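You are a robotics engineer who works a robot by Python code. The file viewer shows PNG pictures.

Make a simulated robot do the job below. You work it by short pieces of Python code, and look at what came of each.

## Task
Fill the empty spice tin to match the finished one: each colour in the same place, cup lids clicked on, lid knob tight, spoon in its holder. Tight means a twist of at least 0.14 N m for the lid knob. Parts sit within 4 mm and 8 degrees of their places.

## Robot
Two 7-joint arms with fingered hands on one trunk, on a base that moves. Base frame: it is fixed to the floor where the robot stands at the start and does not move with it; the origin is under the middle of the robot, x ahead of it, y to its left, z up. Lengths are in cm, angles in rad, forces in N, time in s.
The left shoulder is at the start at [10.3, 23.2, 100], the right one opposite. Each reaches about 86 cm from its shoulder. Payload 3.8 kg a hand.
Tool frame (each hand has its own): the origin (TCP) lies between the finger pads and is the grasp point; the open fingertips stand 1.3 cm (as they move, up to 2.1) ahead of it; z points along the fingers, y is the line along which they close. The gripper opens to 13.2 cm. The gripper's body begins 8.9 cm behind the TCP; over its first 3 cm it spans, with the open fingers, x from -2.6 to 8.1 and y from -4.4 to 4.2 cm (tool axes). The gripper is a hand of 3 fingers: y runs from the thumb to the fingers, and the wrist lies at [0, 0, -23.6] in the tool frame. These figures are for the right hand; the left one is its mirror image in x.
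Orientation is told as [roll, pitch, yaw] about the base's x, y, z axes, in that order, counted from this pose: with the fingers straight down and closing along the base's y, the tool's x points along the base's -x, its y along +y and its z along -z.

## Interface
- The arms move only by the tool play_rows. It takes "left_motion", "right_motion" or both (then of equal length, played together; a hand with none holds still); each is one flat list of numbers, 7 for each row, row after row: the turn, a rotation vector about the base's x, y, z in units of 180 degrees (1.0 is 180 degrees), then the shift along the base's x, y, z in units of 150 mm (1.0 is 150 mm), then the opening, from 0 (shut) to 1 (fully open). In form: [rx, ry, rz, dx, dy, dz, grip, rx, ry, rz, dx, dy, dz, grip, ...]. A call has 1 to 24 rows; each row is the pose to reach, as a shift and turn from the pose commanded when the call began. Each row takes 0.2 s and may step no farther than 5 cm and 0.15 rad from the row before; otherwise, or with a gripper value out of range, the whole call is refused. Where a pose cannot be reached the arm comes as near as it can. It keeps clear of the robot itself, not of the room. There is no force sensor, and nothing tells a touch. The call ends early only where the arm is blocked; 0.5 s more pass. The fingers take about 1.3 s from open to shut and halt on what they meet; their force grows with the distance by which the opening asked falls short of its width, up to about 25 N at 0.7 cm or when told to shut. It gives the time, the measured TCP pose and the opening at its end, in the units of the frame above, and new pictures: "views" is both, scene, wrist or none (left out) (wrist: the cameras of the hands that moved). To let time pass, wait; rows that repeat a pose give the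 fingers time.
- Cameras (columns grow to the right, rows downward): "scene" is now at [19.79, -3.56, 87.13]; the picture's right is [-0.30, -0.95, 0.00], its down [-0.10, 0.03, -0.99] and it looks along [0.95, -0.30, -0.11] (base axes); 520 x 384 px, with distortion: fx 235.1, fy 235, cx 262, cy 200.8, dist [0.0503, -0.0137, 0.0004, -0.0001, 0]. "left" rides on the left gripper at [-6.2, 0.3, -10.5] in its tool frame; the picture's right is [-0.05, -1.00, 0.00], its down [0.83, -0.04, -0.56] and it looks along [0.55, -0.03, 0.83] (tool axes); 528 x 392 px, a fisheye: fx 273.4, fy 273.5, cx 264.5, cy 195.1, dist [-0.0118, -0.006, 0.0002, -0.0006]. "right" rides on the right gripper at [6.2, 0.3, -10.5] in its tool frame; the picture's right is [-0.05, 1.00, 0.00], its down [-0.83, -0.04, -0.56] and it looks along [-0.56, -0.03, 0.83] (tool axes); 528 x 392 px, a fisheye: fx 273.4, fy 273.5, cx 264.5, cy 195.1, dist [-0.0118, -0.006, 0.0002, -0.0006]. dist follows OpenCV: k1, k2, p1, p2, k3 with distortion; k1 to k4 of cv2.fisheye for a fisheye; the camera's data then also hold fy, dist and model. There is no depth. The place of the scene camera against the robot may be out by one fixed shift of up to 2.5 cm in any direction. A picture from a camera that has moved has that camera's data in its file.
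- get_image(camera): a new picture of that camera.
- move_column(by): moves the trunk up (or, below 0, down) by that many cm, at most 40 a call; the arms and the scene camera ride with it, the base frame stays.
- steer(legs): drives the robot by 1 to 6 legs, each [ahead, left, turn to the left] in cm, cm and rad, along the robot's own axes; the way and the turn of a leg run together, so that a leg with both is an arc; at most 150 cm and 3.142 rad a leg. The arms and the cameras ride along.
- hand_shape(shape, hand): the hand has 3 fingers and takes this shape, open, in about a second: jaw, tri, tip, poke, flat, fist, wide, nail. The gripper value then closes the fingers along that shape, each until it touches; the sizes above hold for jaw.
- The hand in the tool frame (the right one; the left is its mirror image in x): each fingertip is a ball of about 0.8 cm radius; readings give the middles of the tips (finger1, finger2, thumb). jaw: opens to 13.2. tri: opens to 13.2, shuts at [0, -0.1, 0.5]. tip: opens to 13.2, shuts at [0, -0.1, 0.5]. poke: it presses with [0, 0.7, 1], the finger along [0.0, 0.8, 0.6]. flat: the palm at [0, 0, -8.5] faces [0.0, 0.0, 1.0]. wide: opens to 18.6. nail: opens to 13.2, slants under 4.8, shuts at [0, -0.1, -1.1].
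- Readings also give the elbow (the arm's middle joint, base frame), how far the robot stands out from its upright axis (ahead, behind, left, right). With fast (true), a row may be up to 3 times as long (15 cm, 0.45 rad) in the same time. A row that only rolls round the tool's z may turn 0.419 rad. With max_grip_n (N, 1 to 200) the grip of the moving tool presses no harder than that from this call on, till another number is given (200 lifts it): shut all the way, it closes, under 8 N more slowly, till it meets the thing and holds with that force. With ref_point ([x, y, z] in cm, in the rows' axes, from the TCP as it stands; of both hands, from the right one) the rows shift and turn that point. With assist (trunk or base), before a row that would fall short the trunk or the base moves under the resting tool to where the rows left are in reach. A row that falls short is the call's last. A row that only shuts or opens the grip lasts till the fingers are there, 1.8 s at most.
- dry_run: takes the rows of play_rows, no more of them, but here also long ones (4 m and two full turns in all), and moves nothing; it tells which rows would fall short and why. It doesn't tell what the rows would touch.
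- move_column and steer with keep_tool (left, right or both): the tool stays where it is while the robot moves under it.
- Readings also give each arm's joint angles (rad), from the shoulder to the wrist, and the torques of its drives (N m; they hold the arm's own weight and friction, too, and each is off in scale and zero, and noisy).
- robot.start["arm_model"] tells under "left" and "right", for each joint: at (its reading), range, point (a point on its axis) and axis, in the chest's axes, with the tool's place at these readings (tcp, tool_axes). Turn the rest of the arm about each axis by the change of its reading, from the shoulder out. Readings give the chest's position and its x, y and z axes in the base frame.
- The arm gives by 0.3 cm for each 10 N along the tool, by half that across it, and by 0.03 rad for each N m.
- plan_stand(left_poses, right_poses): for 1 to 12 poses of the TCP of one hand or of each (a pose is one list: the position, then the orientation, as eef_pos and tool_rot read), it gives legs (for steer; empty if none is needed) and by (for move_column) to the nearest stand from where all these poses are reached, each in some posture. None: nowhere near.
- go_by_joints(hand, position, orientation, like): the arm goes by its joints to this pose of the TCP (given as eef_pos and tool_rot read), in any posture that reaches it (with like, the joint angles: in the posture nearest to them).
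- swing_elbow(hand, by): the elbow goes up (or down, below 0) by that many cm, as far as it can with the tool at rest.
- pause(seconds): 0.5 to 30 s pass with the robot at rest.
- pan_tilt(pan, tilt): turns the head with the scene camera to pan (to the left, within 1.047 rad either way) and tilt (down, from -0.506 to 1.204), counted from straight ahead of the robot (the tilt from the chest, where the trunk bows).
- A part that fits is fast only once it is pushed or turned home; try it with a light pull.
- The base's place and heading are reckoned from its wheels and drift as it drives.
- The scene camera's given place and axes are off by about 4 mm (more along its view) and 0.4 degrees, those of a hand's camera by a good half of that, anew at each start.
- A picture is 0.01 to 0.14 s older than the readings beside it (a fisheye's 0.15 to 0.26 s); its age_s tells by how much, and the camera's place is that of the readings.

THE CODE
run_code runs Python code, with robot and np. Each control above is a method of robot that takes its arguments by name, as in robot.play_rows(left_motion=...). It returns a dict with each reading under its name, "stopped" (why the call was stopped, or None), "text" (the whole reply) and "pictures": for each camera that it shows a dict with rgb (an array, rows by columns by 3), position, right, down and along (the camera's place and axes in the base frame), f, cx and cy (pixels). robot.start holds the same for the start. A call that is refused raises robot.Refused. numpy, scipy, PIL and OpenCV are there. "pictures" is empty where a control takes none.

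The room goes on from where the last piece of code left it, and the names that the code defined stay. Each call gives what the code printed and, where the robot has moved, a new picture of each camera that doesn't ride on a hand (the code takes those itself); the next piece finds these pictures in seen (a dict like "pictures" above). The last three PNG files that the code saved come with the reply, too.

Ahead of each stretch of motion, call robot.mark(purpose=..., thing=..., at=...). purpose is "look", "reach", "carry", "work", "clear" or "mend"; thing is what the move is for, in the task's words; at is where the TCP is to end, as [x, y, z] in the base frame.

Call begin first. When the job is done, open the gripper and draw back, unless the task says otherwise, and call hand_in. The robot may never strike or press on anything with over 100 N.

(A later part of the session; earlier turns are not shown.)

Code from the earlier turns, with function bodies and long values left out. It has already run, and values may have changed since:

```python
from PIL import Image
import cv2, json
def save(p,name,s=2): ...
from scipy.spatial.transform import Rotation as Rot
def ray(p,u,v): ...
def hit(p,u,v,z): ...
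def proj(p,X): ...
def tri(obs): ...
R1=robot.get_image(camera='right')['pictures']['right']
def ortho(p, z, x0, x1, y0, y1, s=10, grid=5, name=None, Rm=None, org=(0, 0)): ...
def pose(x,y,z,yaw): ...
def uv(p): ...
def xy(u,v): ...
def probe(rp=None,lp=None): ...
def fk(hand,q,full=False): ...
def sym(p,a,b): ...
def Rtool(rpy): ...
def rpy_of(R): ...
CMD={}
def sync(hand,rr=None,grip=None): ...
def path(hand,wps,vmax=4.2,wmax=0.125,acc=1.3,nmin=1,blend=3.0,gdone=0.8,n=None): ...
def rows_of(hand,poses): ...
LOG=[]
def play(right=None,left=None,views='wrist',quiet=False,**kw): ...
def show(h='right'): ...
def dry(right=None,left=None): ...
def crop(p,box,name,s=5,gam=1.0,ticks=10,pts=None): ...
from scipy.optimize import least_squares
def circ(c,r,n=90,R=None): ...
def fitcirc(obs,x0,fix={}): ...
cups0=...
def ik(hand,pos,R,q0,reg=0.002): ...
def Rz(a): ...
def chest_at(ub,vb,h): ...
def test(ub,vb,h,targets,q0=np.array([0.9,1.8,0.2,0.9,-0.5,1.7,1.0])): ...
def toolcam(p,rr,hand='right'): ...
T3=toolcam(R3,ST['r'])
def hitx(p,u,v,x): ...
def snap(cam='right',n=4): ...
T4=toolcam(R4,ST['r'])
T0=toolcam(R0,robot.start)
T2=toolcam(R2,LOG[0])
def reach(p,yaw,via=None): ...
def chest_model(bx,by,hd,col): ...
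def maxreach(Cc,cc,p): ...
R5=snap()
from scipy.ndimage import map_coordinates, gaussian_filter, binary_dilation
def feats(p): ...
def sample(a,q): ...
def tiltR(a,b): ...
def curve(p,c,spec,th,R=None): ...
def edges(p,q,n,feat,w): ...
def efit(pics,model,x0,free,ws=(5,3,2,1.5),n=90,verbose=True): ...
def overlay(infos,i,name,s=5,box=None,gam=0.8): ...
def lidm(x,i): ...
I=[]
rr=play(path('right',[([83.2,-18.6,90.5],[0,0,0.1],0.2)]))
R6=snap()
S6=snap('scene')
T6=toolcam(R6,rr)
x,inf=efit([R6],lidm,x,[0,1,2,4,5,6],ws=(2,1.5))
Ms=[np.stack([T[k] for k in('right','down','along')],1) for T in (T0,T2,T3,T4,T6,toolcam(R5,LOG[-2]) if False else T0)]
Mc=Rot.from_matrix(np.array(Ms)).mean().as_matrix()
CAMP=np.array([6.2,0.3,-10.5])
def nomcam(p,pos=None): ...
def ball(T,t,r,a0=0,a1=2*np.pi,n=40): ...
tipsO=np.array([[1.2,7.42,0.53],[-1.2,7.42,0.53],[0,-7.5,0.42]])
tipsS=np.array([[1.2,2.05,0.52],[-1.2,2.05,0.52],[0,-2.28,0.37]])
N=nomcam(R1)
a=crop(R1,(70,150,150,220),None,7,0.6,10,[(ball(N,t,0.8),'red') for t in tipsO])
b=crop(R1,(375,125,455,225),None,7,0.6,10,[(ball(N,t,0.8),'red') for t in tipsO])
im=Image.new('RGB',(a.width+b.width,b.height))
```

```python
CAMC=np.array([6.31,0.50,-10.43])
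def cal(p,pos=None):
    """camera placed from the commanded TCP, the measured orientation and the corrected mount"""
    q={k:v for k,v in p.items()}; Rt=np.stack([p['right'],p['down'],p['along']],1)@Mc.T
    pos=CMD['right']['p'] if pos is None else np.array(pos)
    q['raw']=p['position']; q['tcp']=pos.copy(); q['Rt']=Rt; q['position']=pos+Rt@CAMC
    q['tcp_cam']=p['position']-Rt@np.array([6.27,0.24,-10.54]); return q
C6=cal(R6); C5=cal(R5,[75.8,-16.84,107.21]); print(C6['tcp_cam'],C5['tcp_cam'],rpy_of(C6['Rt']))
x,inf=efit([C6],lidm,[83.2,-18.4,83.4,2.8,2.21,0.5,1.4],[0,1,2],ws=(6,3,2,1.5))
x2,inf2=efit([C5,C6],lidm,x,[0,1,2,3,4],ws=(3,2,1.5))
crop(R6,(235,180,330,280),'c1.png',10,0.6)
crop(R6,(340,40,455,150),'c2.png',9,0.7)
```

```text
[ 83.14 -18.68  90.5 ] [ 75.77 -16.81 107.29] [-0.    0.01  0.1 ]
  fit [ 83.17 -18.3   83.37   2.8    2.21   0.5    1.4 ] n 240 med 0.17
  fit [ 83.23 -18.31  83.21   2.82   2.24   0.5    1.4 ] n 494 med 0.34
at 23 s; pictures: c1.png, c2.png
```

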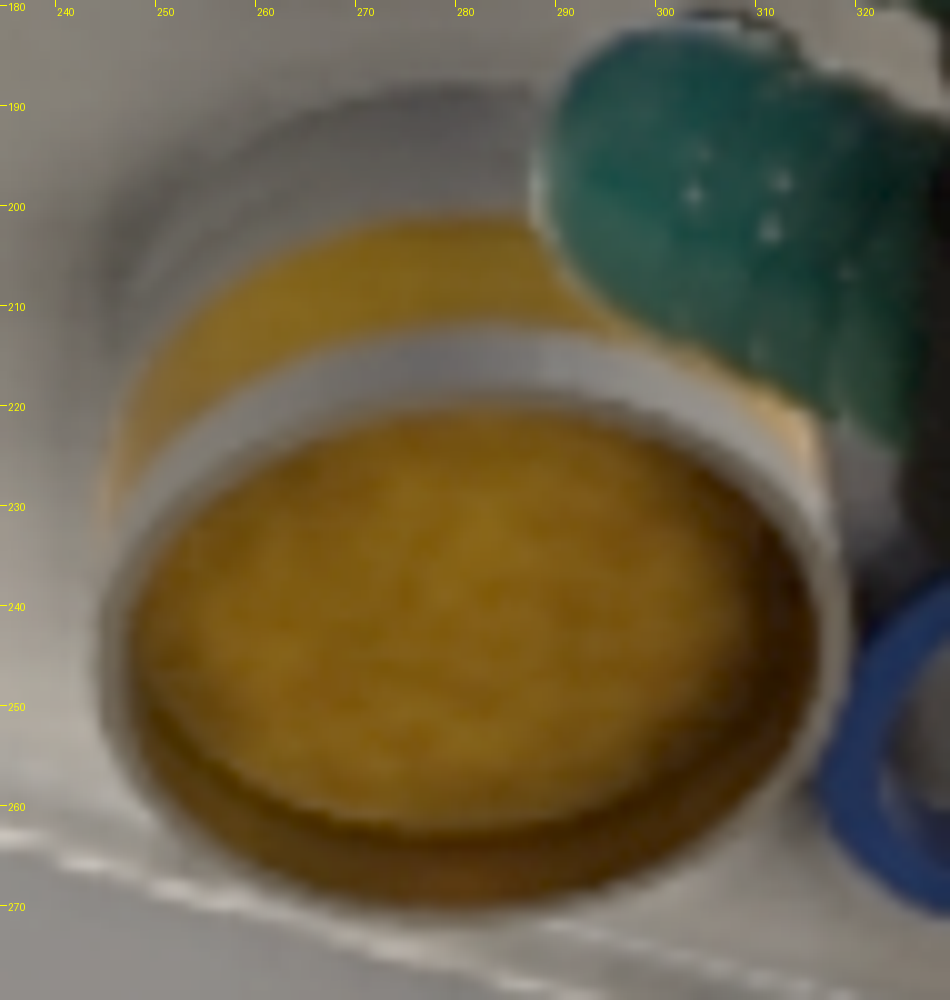

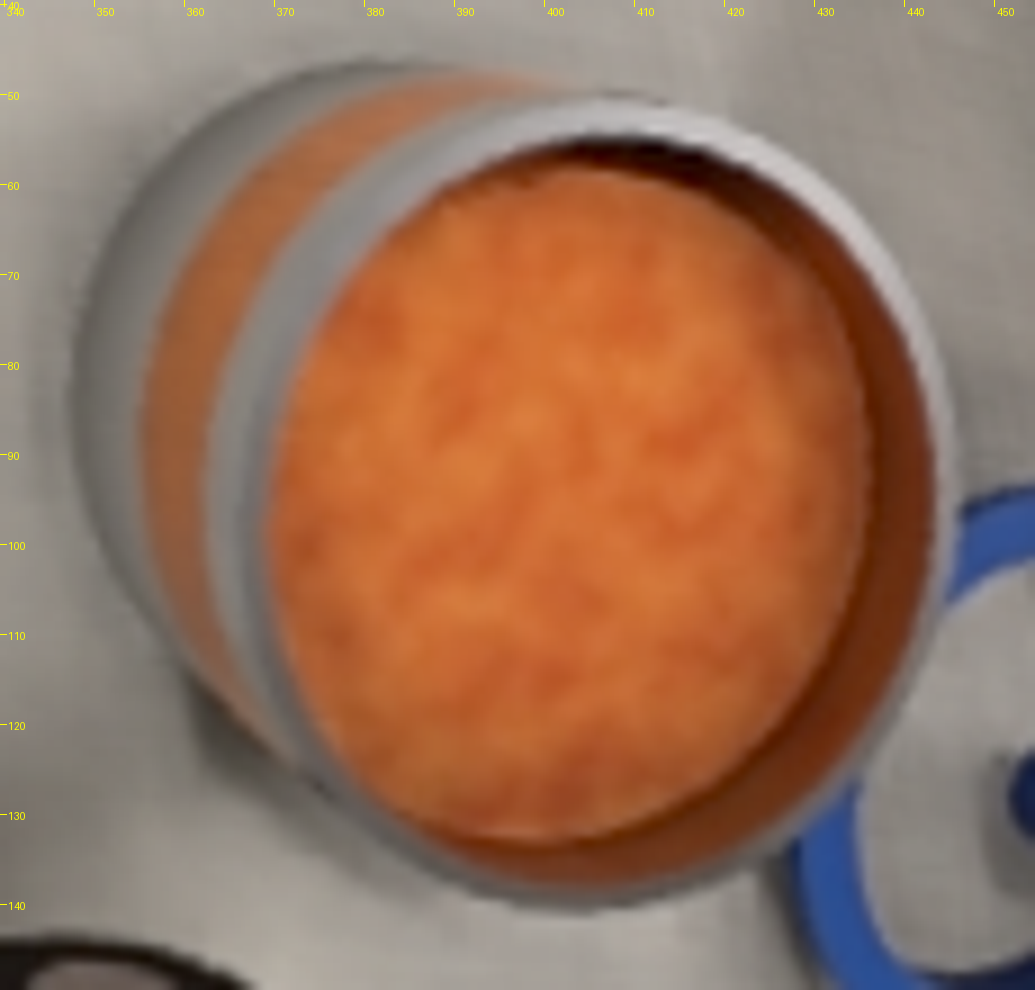

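```python
def unsat(a):
    mx=a.max(2); mn=a.min(2); return -100*(mx-mn)/(mx+10)
def unchroma(a): return -(a.max(2)-a.min(2))
def cupm(feat): return lambda x,i:(x[:3],None,[(x[3],[0],'out',feat)])
I=[]
for k in['yellow','orange']:
    c=cups0[k]+[0.3,0.55,-0.1]
    x,inf=efit([C6],cupm(unsat),[*c,2.55],[0,1,2],ws=(8,5,3,2,1.5))
    x5,inf5=efit([C5],cupm(unsat),x,[0,1,2],ws=(3,2,1.5))
    x,inf=efit([C5,C6],cupm(unsat),x,[0,1,2,3],ws=(3,2,1.5)); I.append(inf)
overlay(I,1,'c1.png',6); overlay(I,0,'c2.png',6)
```

```text
fit [ 90.85 -16.82  86.7    2.55] n 88 med 0.10
  fit [ 89.99 -16.84  87.74   2.55] n 90 med 0.17
  fit [ 90.73 -16.84  86.83   2.53] n 167 med 0.16
  fit [ 79.28 -10.34  86.74   2.55] n 90 med 0.18
  fit [ 79.13 -10.31  86.66   2.55] n 78 med 0.18
  fit [ 79.3  -10.25  86.58   2.58] n 159 med 0.26
at 23 s; pictures: c1.png, c2.png
```

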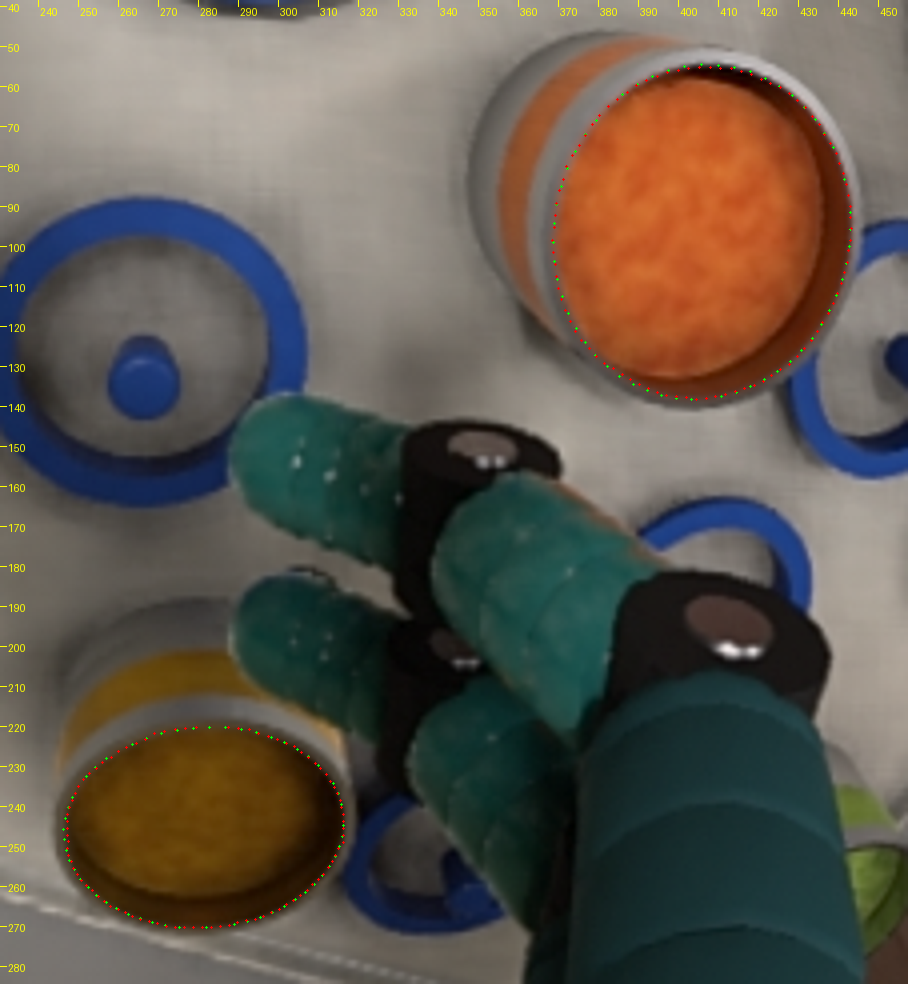

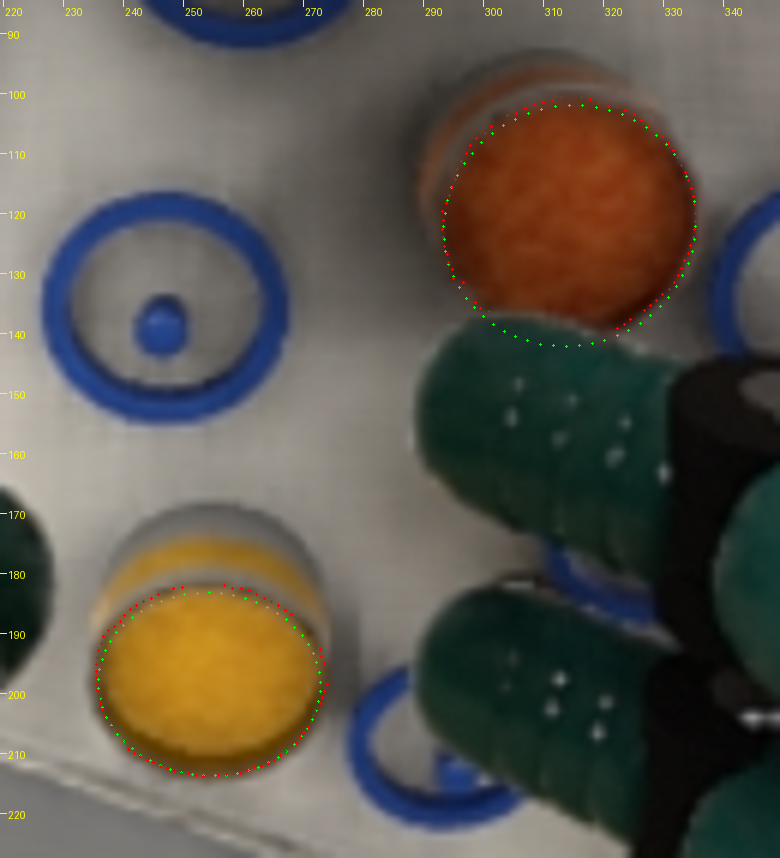

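```python
def hold(hand,n=1,g=None):
    c=CMD[hand]; return [(c['p'].copy(),c['R'].copy(),c['g'] if g is None else g)]*n
def then(ps,n=1,g=None): return ps+[(ps[-1][0],ps[-1][1],ps[-1][2] if g is None else g)]*n
rr=play(then(path('right',[([83.2,-18.5,84.7],None,0.2)],vmax=2,acc=0.8),1,0.0))
C7=cal(snap()); save(C7,'right.png'); S7=snap('scene'); crop(S7,(270,120,370,190),'c2.png',10)
print(C7['tcp_cam'])
def lidm2(x,i): return x[:3],tiltR(x[3],x[4]),[(2.8,[0,-0.2],'out','blue-'),(2.22,[0,-0.7],'in','blue+')]
x,inf=efit([C7],lidm2,[83.18,-18.3,83.35,0,0],[0,1,2],ws=(8,5,3,2,1.5))
print('lid in tool',C7['Rt'].T@(x[:3]-C7['tcp']))
overlay([inf],0,'c1.png',7)
```

```text
t 25.4 right pos [83.21, -18.38, 84.77] err [0.01 0.12 0.07] rot [0.006, 0.003, 0.1] w 1.28 
  tips [[1.17, 1.37, 0.49], [-1.19, 1.54, 0.64], [0.06, -1.54, 0.42]] elbow [62.98, -36.93, 120.17] 
  q [0.546, 1.972, -0.59, 1.632, -1.176, 1.122, 2.304] tau [4.42, 19.55, 3.94, -1.52, -0.29, 0.16, 0.1]
[ 83.22 -18.25  84.86]
  fit [ 83.12 -18.47  83.37   0.     0.  ] n 81 med 0.15
lid in tool [0.07 0.03 1.33]
at 26 s; pictures: scene, right.png, c2.png, c1.png
```

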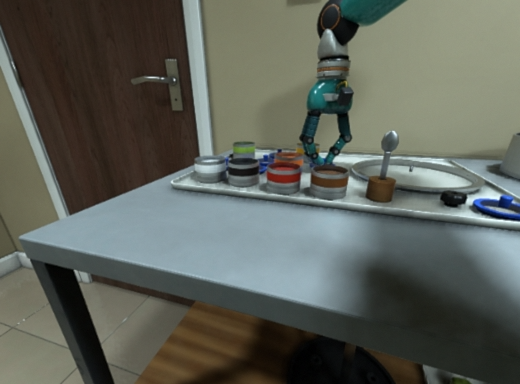

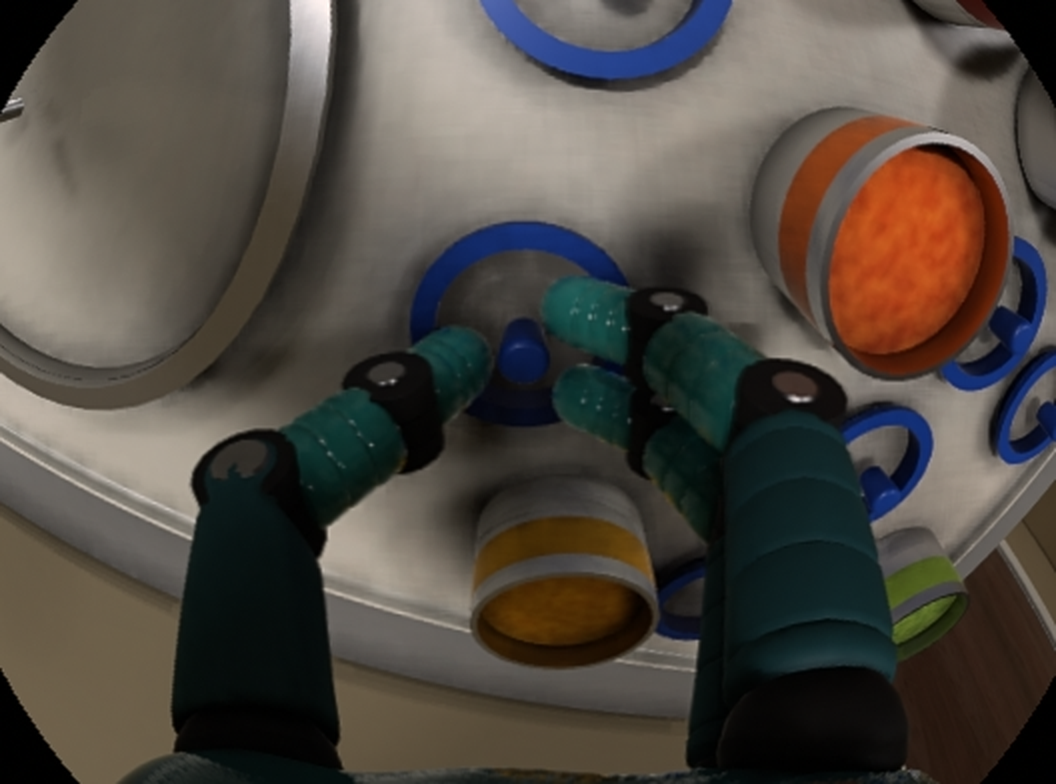

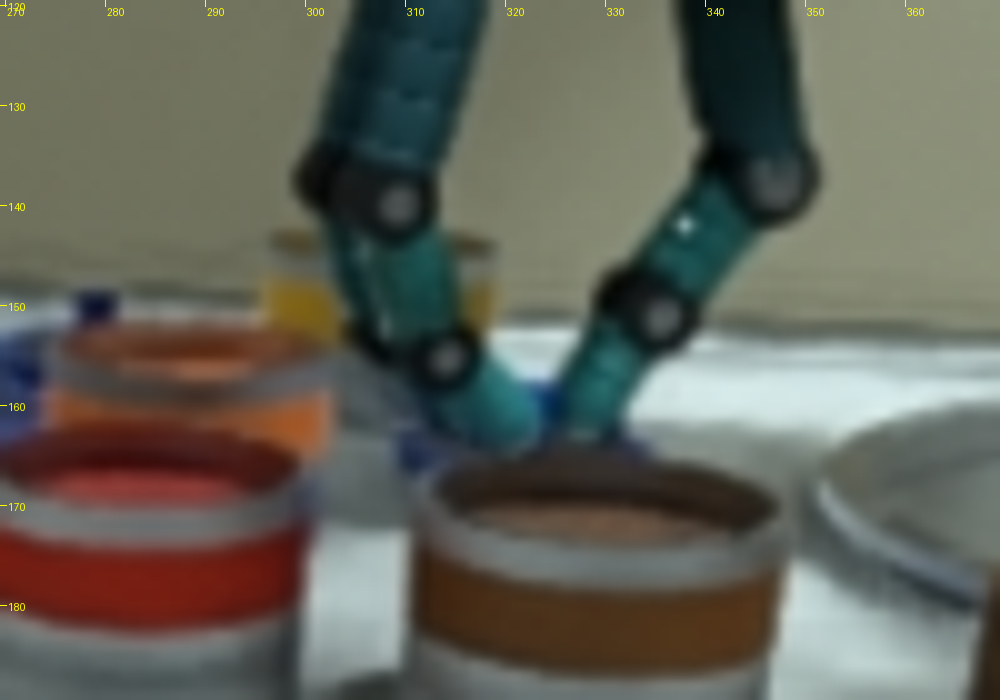

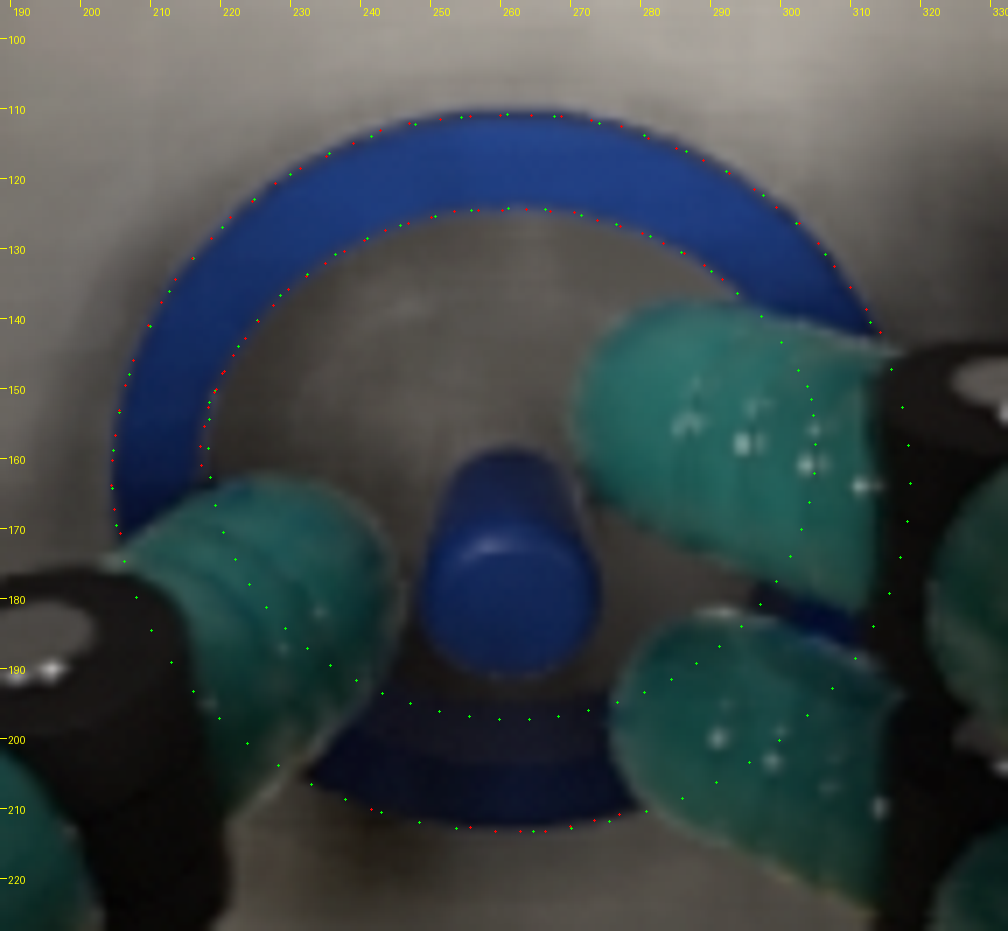

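```python
C8=cal(snap(n=2)); crop(C8,(190,95,335,230),'c1.png',7,0.7); print(C8['tcp_cam'])
print(robot.dry_run(right_motion=[0,0,0,0,0,0,0])['text'], C8['Rt'].round(3))
```

```text
[ 83.22 -18.25  84.86]
every row is in reach
right fingertips at the last pose, as now bent (base frame): [[81.8, -17.5, 84.0], [84.2, -17.1, 84.0], [83.2, -19.8, 84.2]] [[-0.99 -0.1  -0.  ]
 [-0.1   0.99  0.  ]
 [ 0.    0.   -1.  ]]
at 26 s; pictures: scene, c1.png
```

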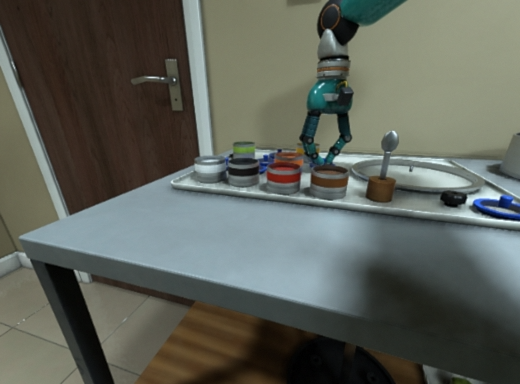

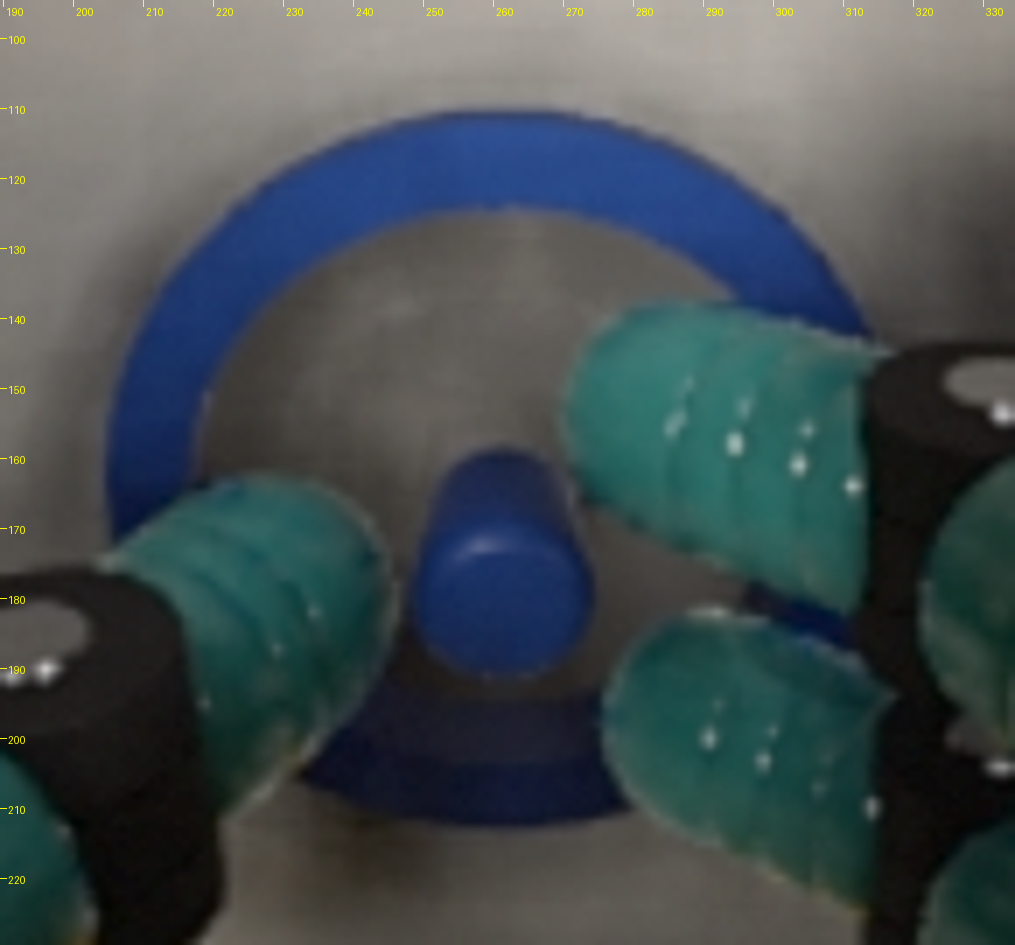

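```python
lc=x[:3].copy()
def knobm(x,i): return np.array([x[0],x[1],lc[2]]),None,[(x[3],[x[2]],'out','any',(-1.4,1.6)),(x[4],[0],'out','blue-',(2.2,4.2))]
xk,infk=efit([C8],knobm,[lc[0],lc[1],1.25,0.55,0.5],[0,1,2,3,4],ws=(3,2,1.5))
xk,infk=efit([C8],knobm,[lc[0],lc[1],1.25,0.55,0.5],[2,3,4],ws=(3,2,1.5))
robot.mark(purpose='reach',thing='cup lid for the yellow cup',at=[83.2,-18.5,84.92])
ps=path('right',[([83.2,-18.5,84.92],None,0.0)]); rr=play(then(ps,2))
C9=cal(snap(n=2)); crop(C9,(190,95,335,230),'c1.png',7,0.7); print(C9['tcp_cam'])
x,inf=efit([C9],lidm2,[83.18,-18.4,83.35,0,0],[0,1,2],ws=(8,5,3,2,1.5))
print('lid in tool',C9['Rt'].T@(x[:3]-C9['tcp']))
```

```text
fit [ 83.16 -18.48   1.21   0.58   0.51] n 81 med 0.16
  fit [ 83.12 -18.47   1.28   0.58   0.48] n 83 med 0.16
t 26.6 right pos [83.13, -18.65, 84.87] err [-0.07 -0.15 -0.05] rot [0.001, 0.006, 0.099] w 0.12 
  tips [[1.18, 0.85, 0.51], [-1.24, -0.06, 0.25], [0.08, -0.7, 0.32]] elbow [62.82, -36.76, 120.5] 
  q [0.546, 1.974, -0.592, 1.63, -1.175, 1.127, 2.302] tau [6.25, 20.2, 6.02, -1.58, 0.15, -0.06, 0.05]
[ 83.06 -18.46  84.71]
  fit [ 83.1  -18.16  83.71   0.     0.  ] n 75 med 0.19
lid in tool [0.06 0.35 1.21]
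at 27 s; pictures: scene, c1.png
```

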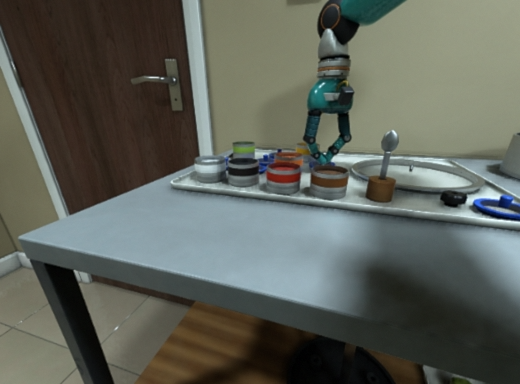

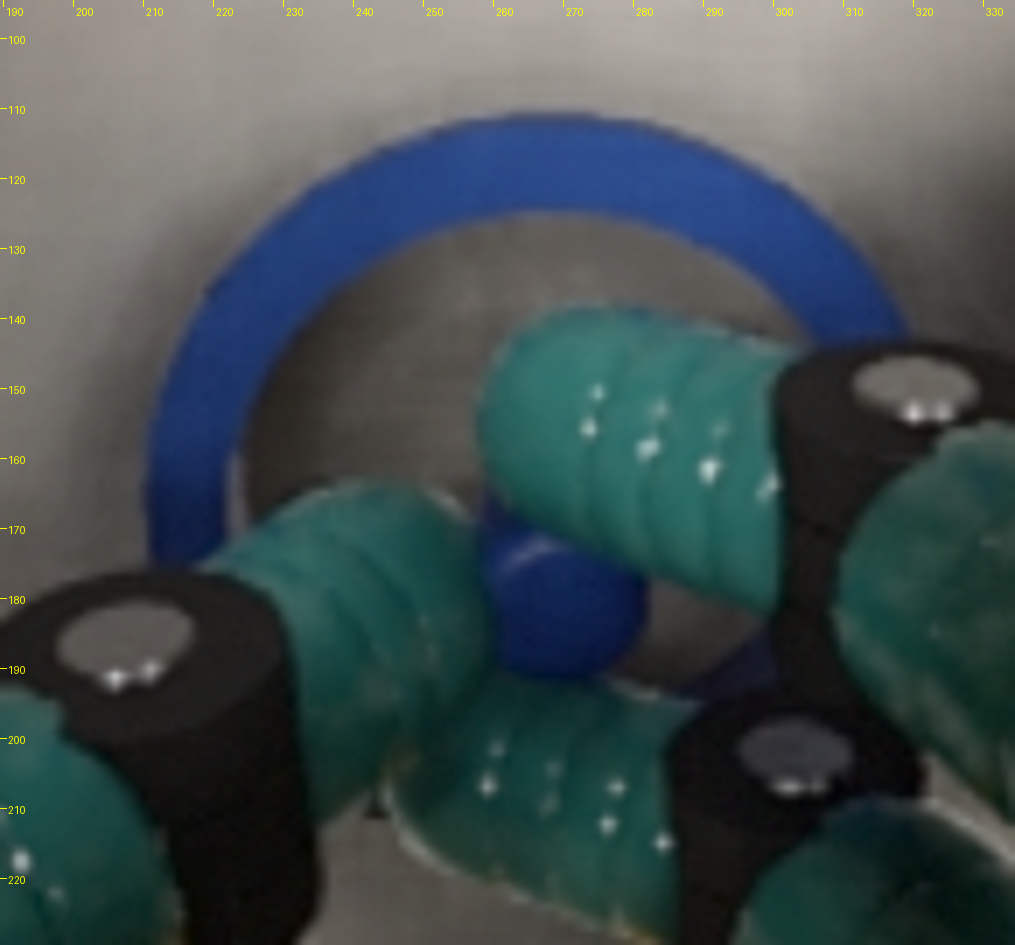

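```python
x,inf=efit([C9],lidm2,x,[0,1,2,3,4],ws=(2,1.5))
Rt=Rtool([0,0,0.1]); lt=np.array([0.06,0.35,1.25]); cup=np.array([90.87,-16.82,86.67])
tgt=cup+[0,0,0.7+1.1]-Rt@lt; print(tgt)
robot.mark(purpose='carry',thing='cup lid onto the yellow cup',at=[float(v) for v in tgt-[0,0,1.6]])
rr=play(path('right',[([83.2,-18.5,90.6],None,0),([tgt[0],tgt[1],90.6],None,0),(tgt,None,0)],vmax=2.5,acc=0.8,blend=2))
C10=cal(snap()); S10=snap('scene'); print(C10['tcp_cam'])
l0=C10['tcp']+C10['Rt']@lt
x,inf=efit([C10],lidm2,[*l0,0,0],[0,1,2],ws=(6,4,2,1.5)); x,inf=efit([C10],lidm2,x,[0,1,2,3,4],ws=(3,2,1.5))
print('lid in tool',C10['Rt'].T@(x[:3]-C10['tcp']))
crop(C10,(180,70,350,240),'c1.png',6,0.7,10,[(proj(C10,circ(cup,2.55,60)),'lime'),(proj(C10,circ(x[:3],2.8,60,tiltR(*x[3:5]))),'red')]); crop(S10,(265,100,355,170),'c2.png',11)
```

```text
fit [ 83.11 -18.16  83.79  -0.02  -0.06] n 76 med 0.14
[ 90.96 -17.16  89.72]
t 28.9 right pos [90.86, -17.19, 89.72] err [-0.1  -0.03  0.  ] rot [0.001, 0.001, 0.098] w 0.01 
  tips [[1.21, 0.2, 0.45], [-1.24, -0.06, 0.25], [0.02, -0.39, 0.22]] elbow [66.18, -34.18, 112.24] 
  q [0.857, 1.66, -0.431, 1.215, -1.487, 1.59, 2.171] tau [7.97, 22.11, 7.03, -0.06, 0.09, -0.18, 0.07]
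[ 90.9  -17.    89.57]
  fit [ 90.84 -16.44  88.71   0.     0.  ] n 76 med 0.24
  fit [ 90.84 -16.44  88.61  -0.     0.03] n 78 med 0.23
lid in tool [0.04 0.73 1.11]
at 29 s; pictures: scene, c1.png, c2.png
```

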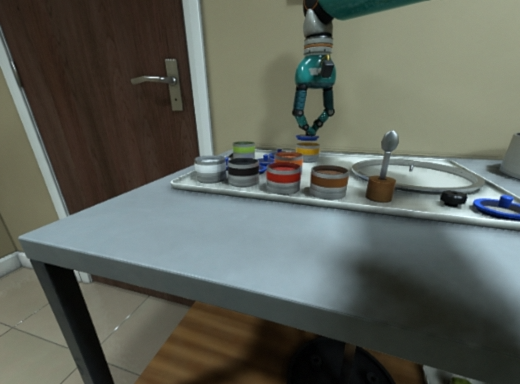

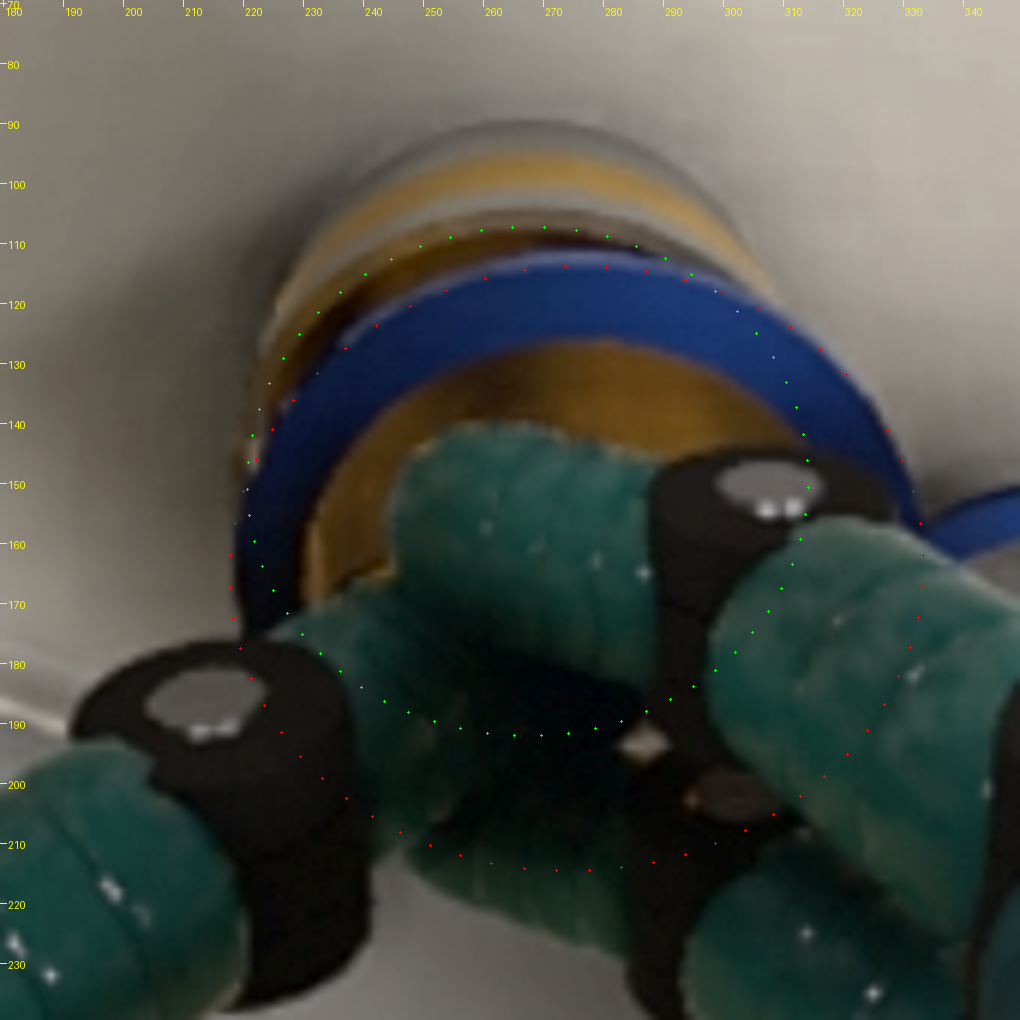

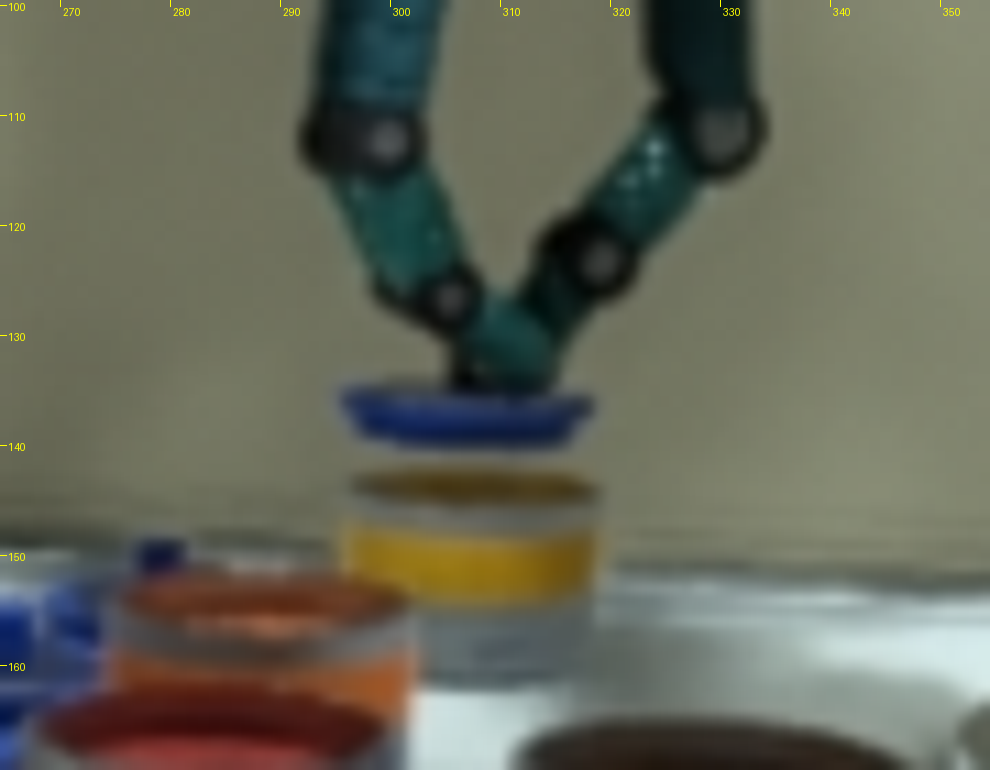

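```python
def lidmask(p,c,R=None,grow=2):
    m=np.zeros(p['rgb'].shape[:2],np.uint8)
    q=np.concatenate([proj(p,circ(np.array(c)+[0,0,dz],r_,60,R)) for dz,r_ in((0,2.8),(-0.2,2.8),(-0.7,2.5))])
    cv2.fillConvexPoly(m,cv2.convexHull(np.round(q).astype(np.int32)),1); return binary_dilation(m>0,iterations=grow)
Cm=dict(C10); Cm['mask']=lidmask(C10,x[:3])
def cupm2(x,i): return x[:3],None,[(2.55,[0],'out','any',(1.9,4.9)),(2.75,[-0.65],'out',unsat,(2.2,4.4)),(2.75,[-4.0],'out','any',(2.3,4.2))]
xc,infc=efit([Cm],cupm2,cup,[0,1],ws=(2,1.5)); overlay([infc],0,'c1.png',7)
d=np.r_[0.5*(xc[:2]+cup[:2])-x[:2],0]; print(d)
p0=CMD['right']['p']+d
robot.mark(purpose='work',thing='press the cup lid onto the yellow cup',at=[float(v) for v in p0-[0,0,2.2]])
R_=CMD['right']['R']
ps=[(p0+[0,0,-dz],R_,0) for dz in (0.3,0.7,1.05,1.4,1.7,2.0,2.25)]
rr=play(ps)
C11=cal(snap()); S11=snap('scene'); print(C11['tcp_cam'])
x1,inf=efit([C11],lidm2,[cup[0],cup[1],86.6,0,0],[0,1,2],ws=(8,6,4,2,1.5))
print('lid in tool',C11['Rt'].T@(x1[:3]-C11['tcp']))
crop(C11,(180,70,350,240),'c3.png',6,0.7,10); crop(S11,(265,100,355,170),'c2.png',11)
```

```text
fit [ 90.91 -16.8   86.67] n 67 med 0.29
[ 0.05 -0.37  0.  ]
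t 30.4 right pos [90.94, -17.56, 87.94] err [-0.07 -0.03  0.47] rot [0.002, -0.003, 0.101] w 0.01 
  tips [[1.23, 0.19, 0.33], [-1.22, -0.12, 0.16], [0.02, -0.39, 0.22]] elbow [66.25, -34.37, 112.17] 
  q [0.82, 1.649, -0.436, 1.215, -1.487, 1.545, 2.166] tau [5.7, 14.9, 3.1, -0.2, 0.13, -0.12, 0.1]
[ 90.89 -17.28  87.92]
  fit [ 90.9  -16.84  86.48   0.     0.  ] n 69 med 0.34
lid in tool [0.04 0.7  0.99]
at 30 s; pictures: scene, c1.png, c3.png, c2.png
```

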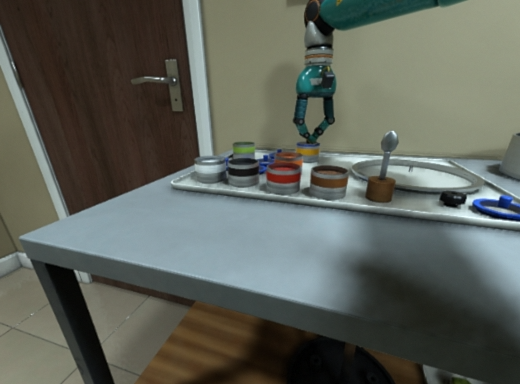

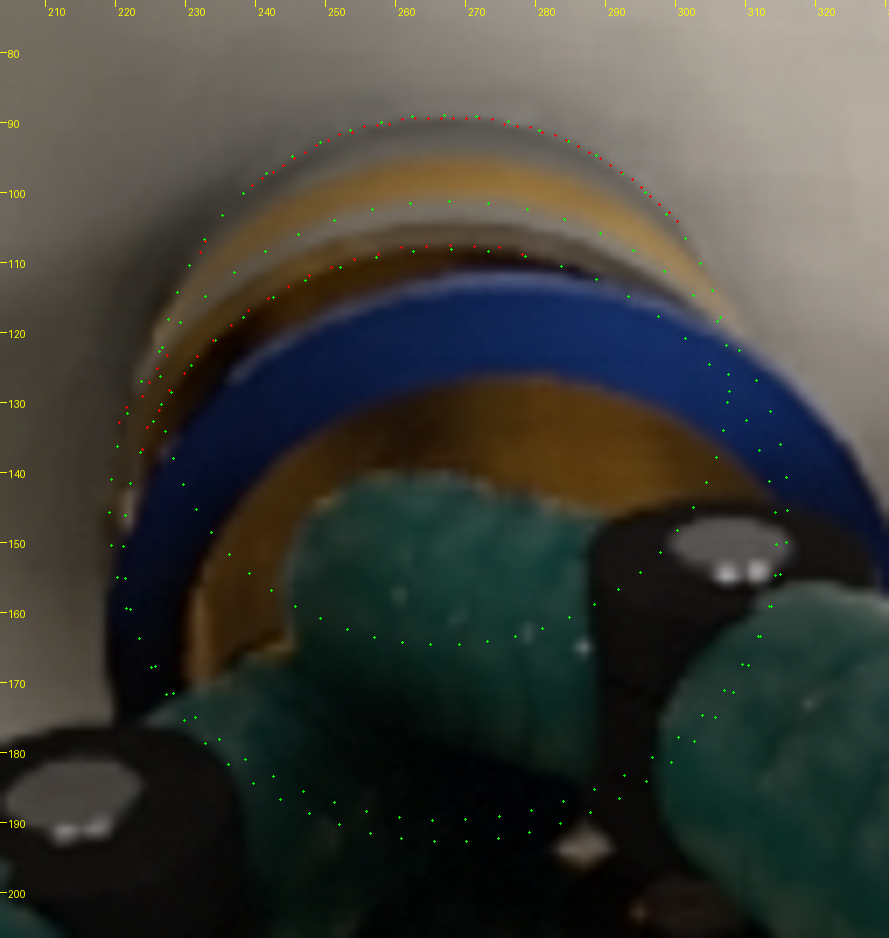

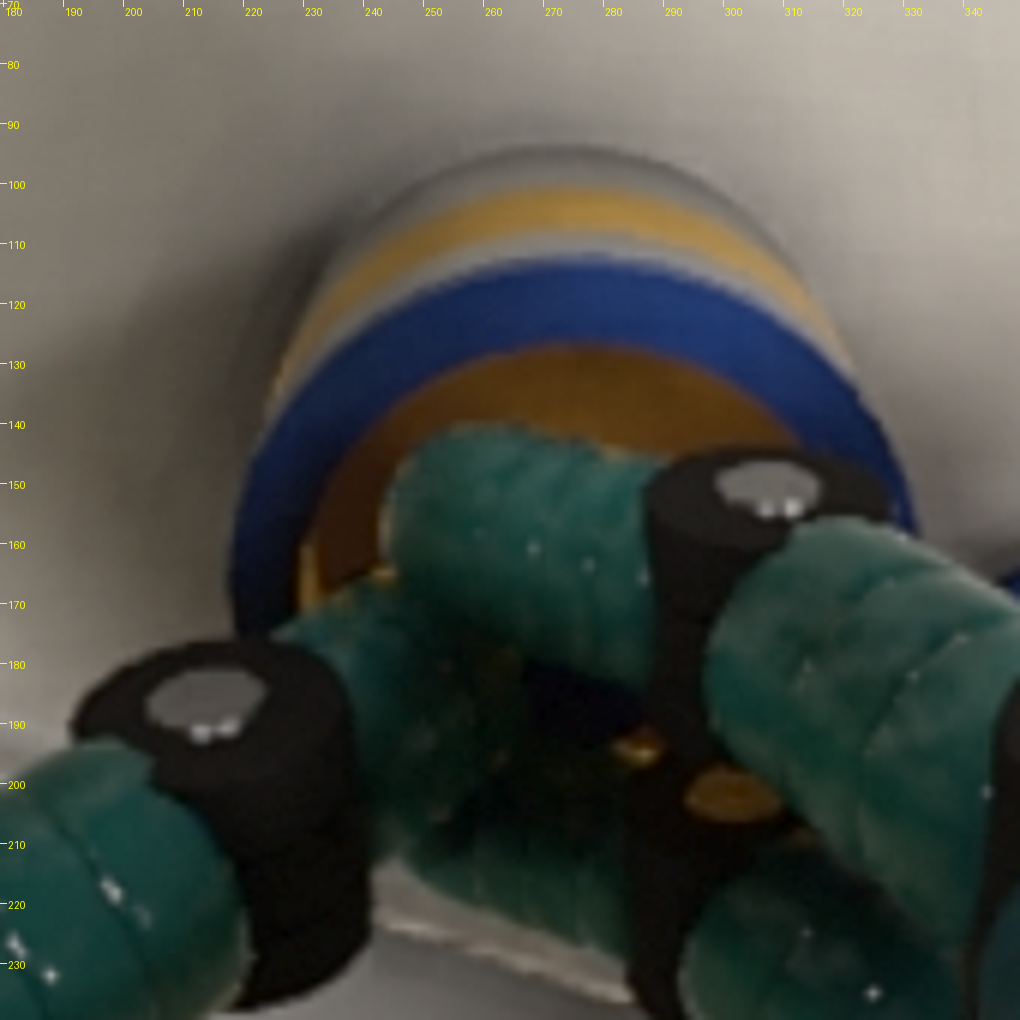

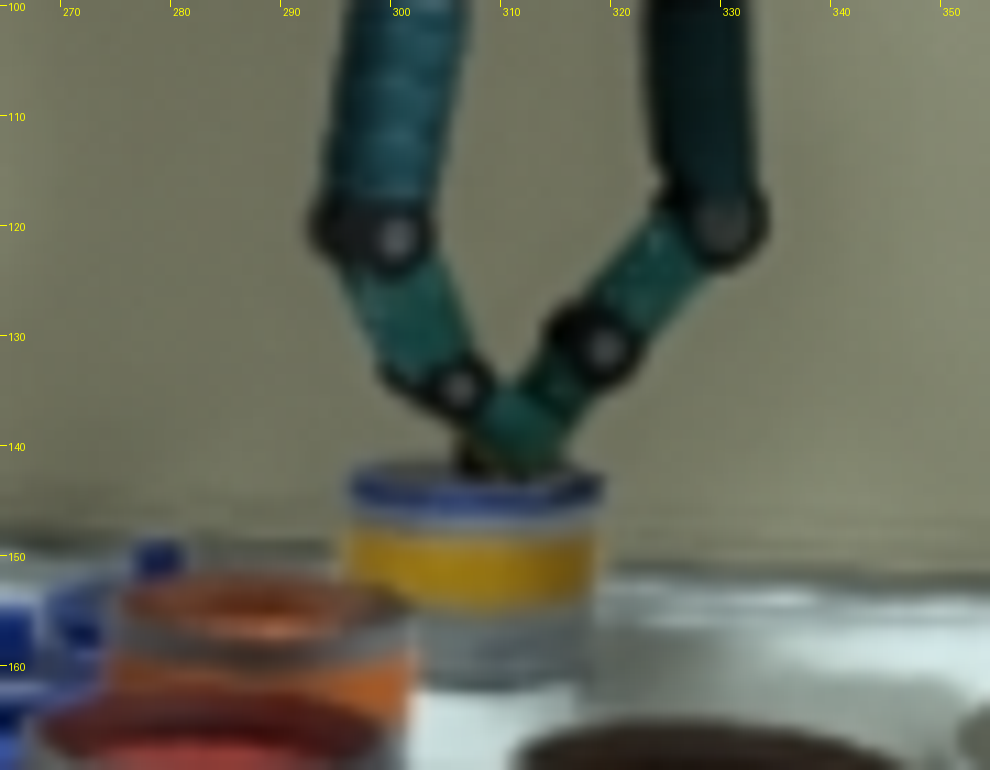

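```python
robot.mark(purpose='carry',thing='yellow cup to the middle of the tin',at=[72.9,-61.6,88])
p0=CMD['right']['p']
rr=play([(p0+[0,0,dz],R_,0) for dz in (0.5,1.2,2.0,2.6)])
C12=cal(snap(n=2)); S12=snap('scene',2); print(C12['tcp_cam'])
x1,inf=efit([C12],lidm2,[*(C12['tcp']+C12['Rt']@[0.04,0.7,1.1]),0,0],[0,1,2],ws=(6,4,2,1.5))
print('lid in tool',C12['Rt'].T@(x1[:3]-C12['tcp']))
crop(C12,(180,70,350,240),'c3.png',6,0.7,10); crop(S12,(265,100,355,170),'c2.png',11)
```

```text
t 31.7 right pos [91.01, -17.42, 90.11] err [-0.    0.11  0.04] rot [0.002, 0.001, 0.101] w 0.01 
  tips [[1.21, 0.07, 0.49], [-1.21, 0.04, 0.15], [0.02, -0.39, 0.22]] elbow [66.19, -34.14, 112.68] 
  q [0.855, 1.669, -0.429, 1.211, -1.48, 1.592, 2.162] tau [8.78, 22.05, 7.27, -0.5, 0.01, -0.05, 0.06]
[ 91.01 -17.35  89.97]
  fit [ 90.8  -16.75  89.3    0.     0.  ] n 65 med 0.35
lid in tool [0.13 0.8  0.77]
at 32 s; pictures: scene, c3.png, c2.png
```

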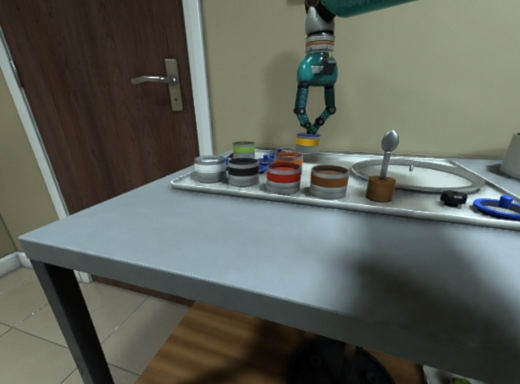

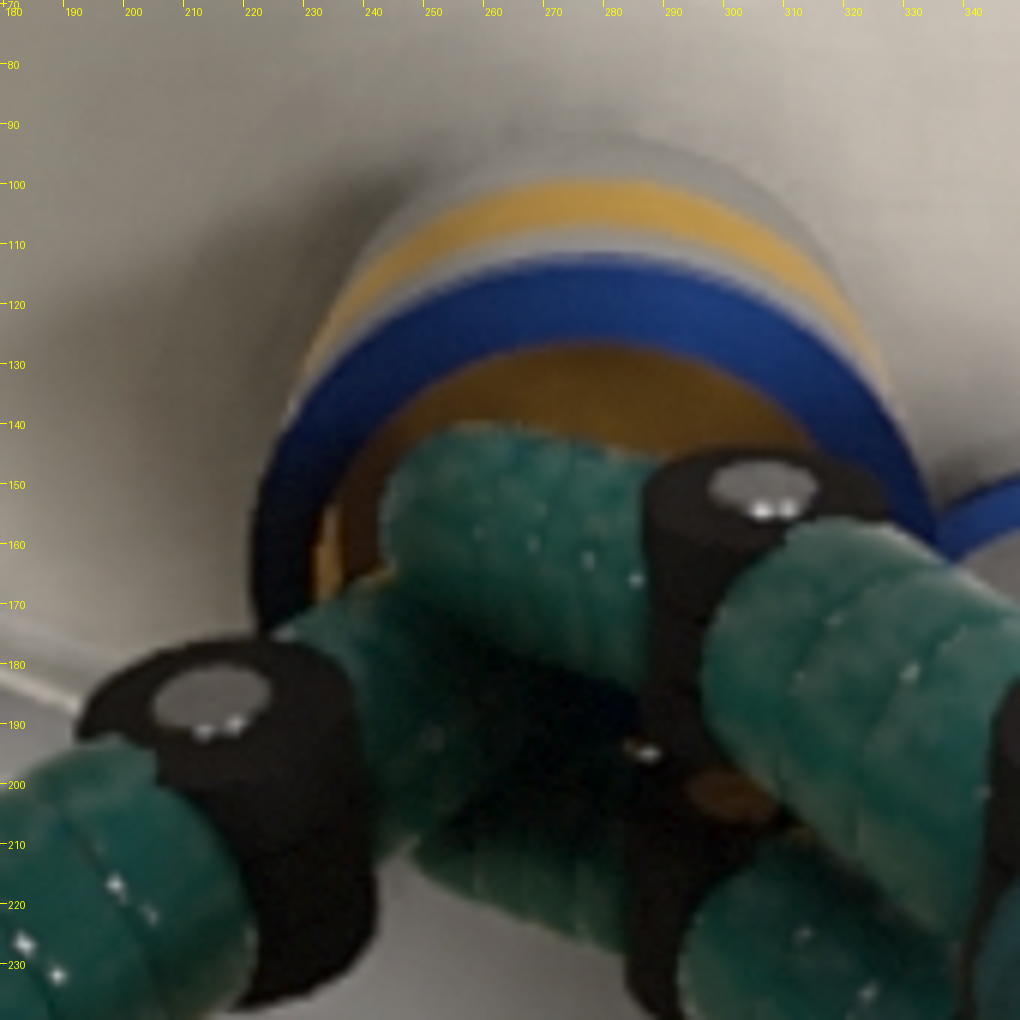

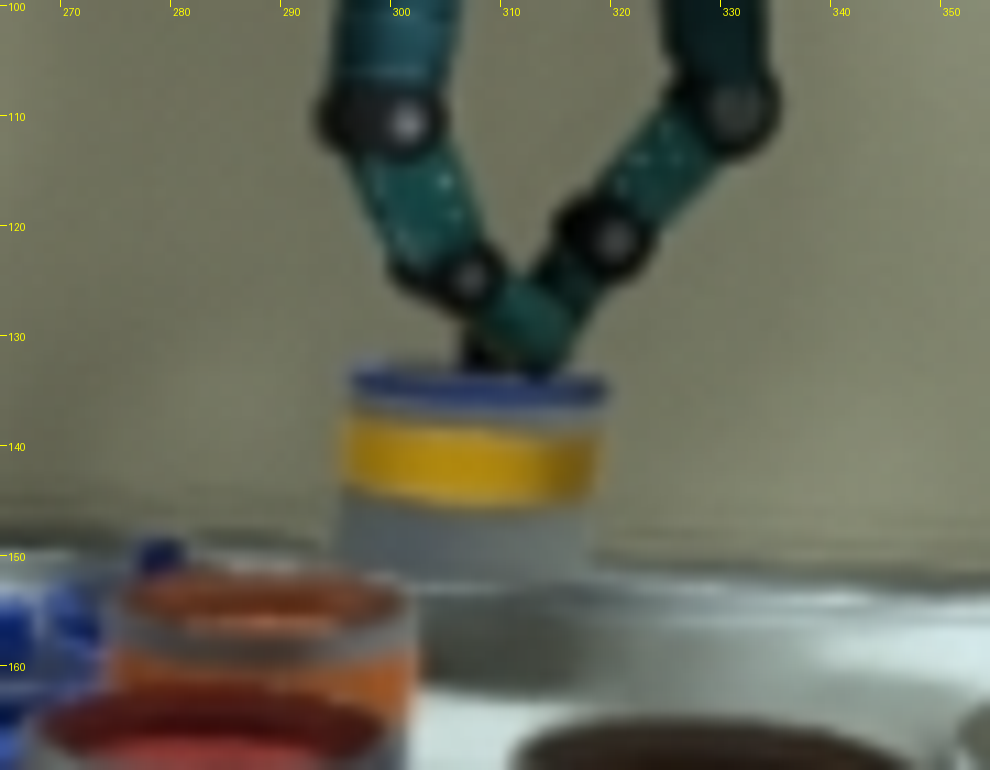

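```python
def place_tcp(c,yaw,off):  # TCP such that the point off (tool frame) is at c
    return np.array(c)-Rtool([0,0,yaw])@np.array(off)
h=place_tcp([73,-61.4,95.6],-0.4,[0.05,0.8,1.1])
ps=path('right',[([89,-21,97],None,0),(h,[0,0,-0.4],0)],vmax=3.8,acc=0.9,blend=5)
print(len(ps),dry(ps))
rr=play(ps)
C13=cal(snap()); print(C13['tcp_cam']); crop(C13,(0,0,528,392),'right.png',2,0.7,50)
```

```text
18 every row is in reach
right fingertips at the last pose, as now bent (base frame): [[71.6, -61.6, 96.2], [73.8, -62.6, 96.4], [72.5, -62.5, 96.4]]
t 35.6 right pos [72.69, -62.1, 96.47] err [-0.04  0.06 -0.23] rot [-0.001, 0.001, -0.4] w 0.01 
  tips [[1.17, -0.02, 0.28], [-1.25, -0.12, 0.22], [0.02, -0.32, 0.22]] elbow [50.07, -43.59, 128.38] 
  q [1.157, 2.459, -2.07, 1.115, -0.394, 1.213, 1.321] tau [-4.72, 14.72, 1.3, -4.5, 0.1, -0.07, 0.03]
[ 72.62 -62.03  96.64]
at 36 s; pictures: scene, right.png
```

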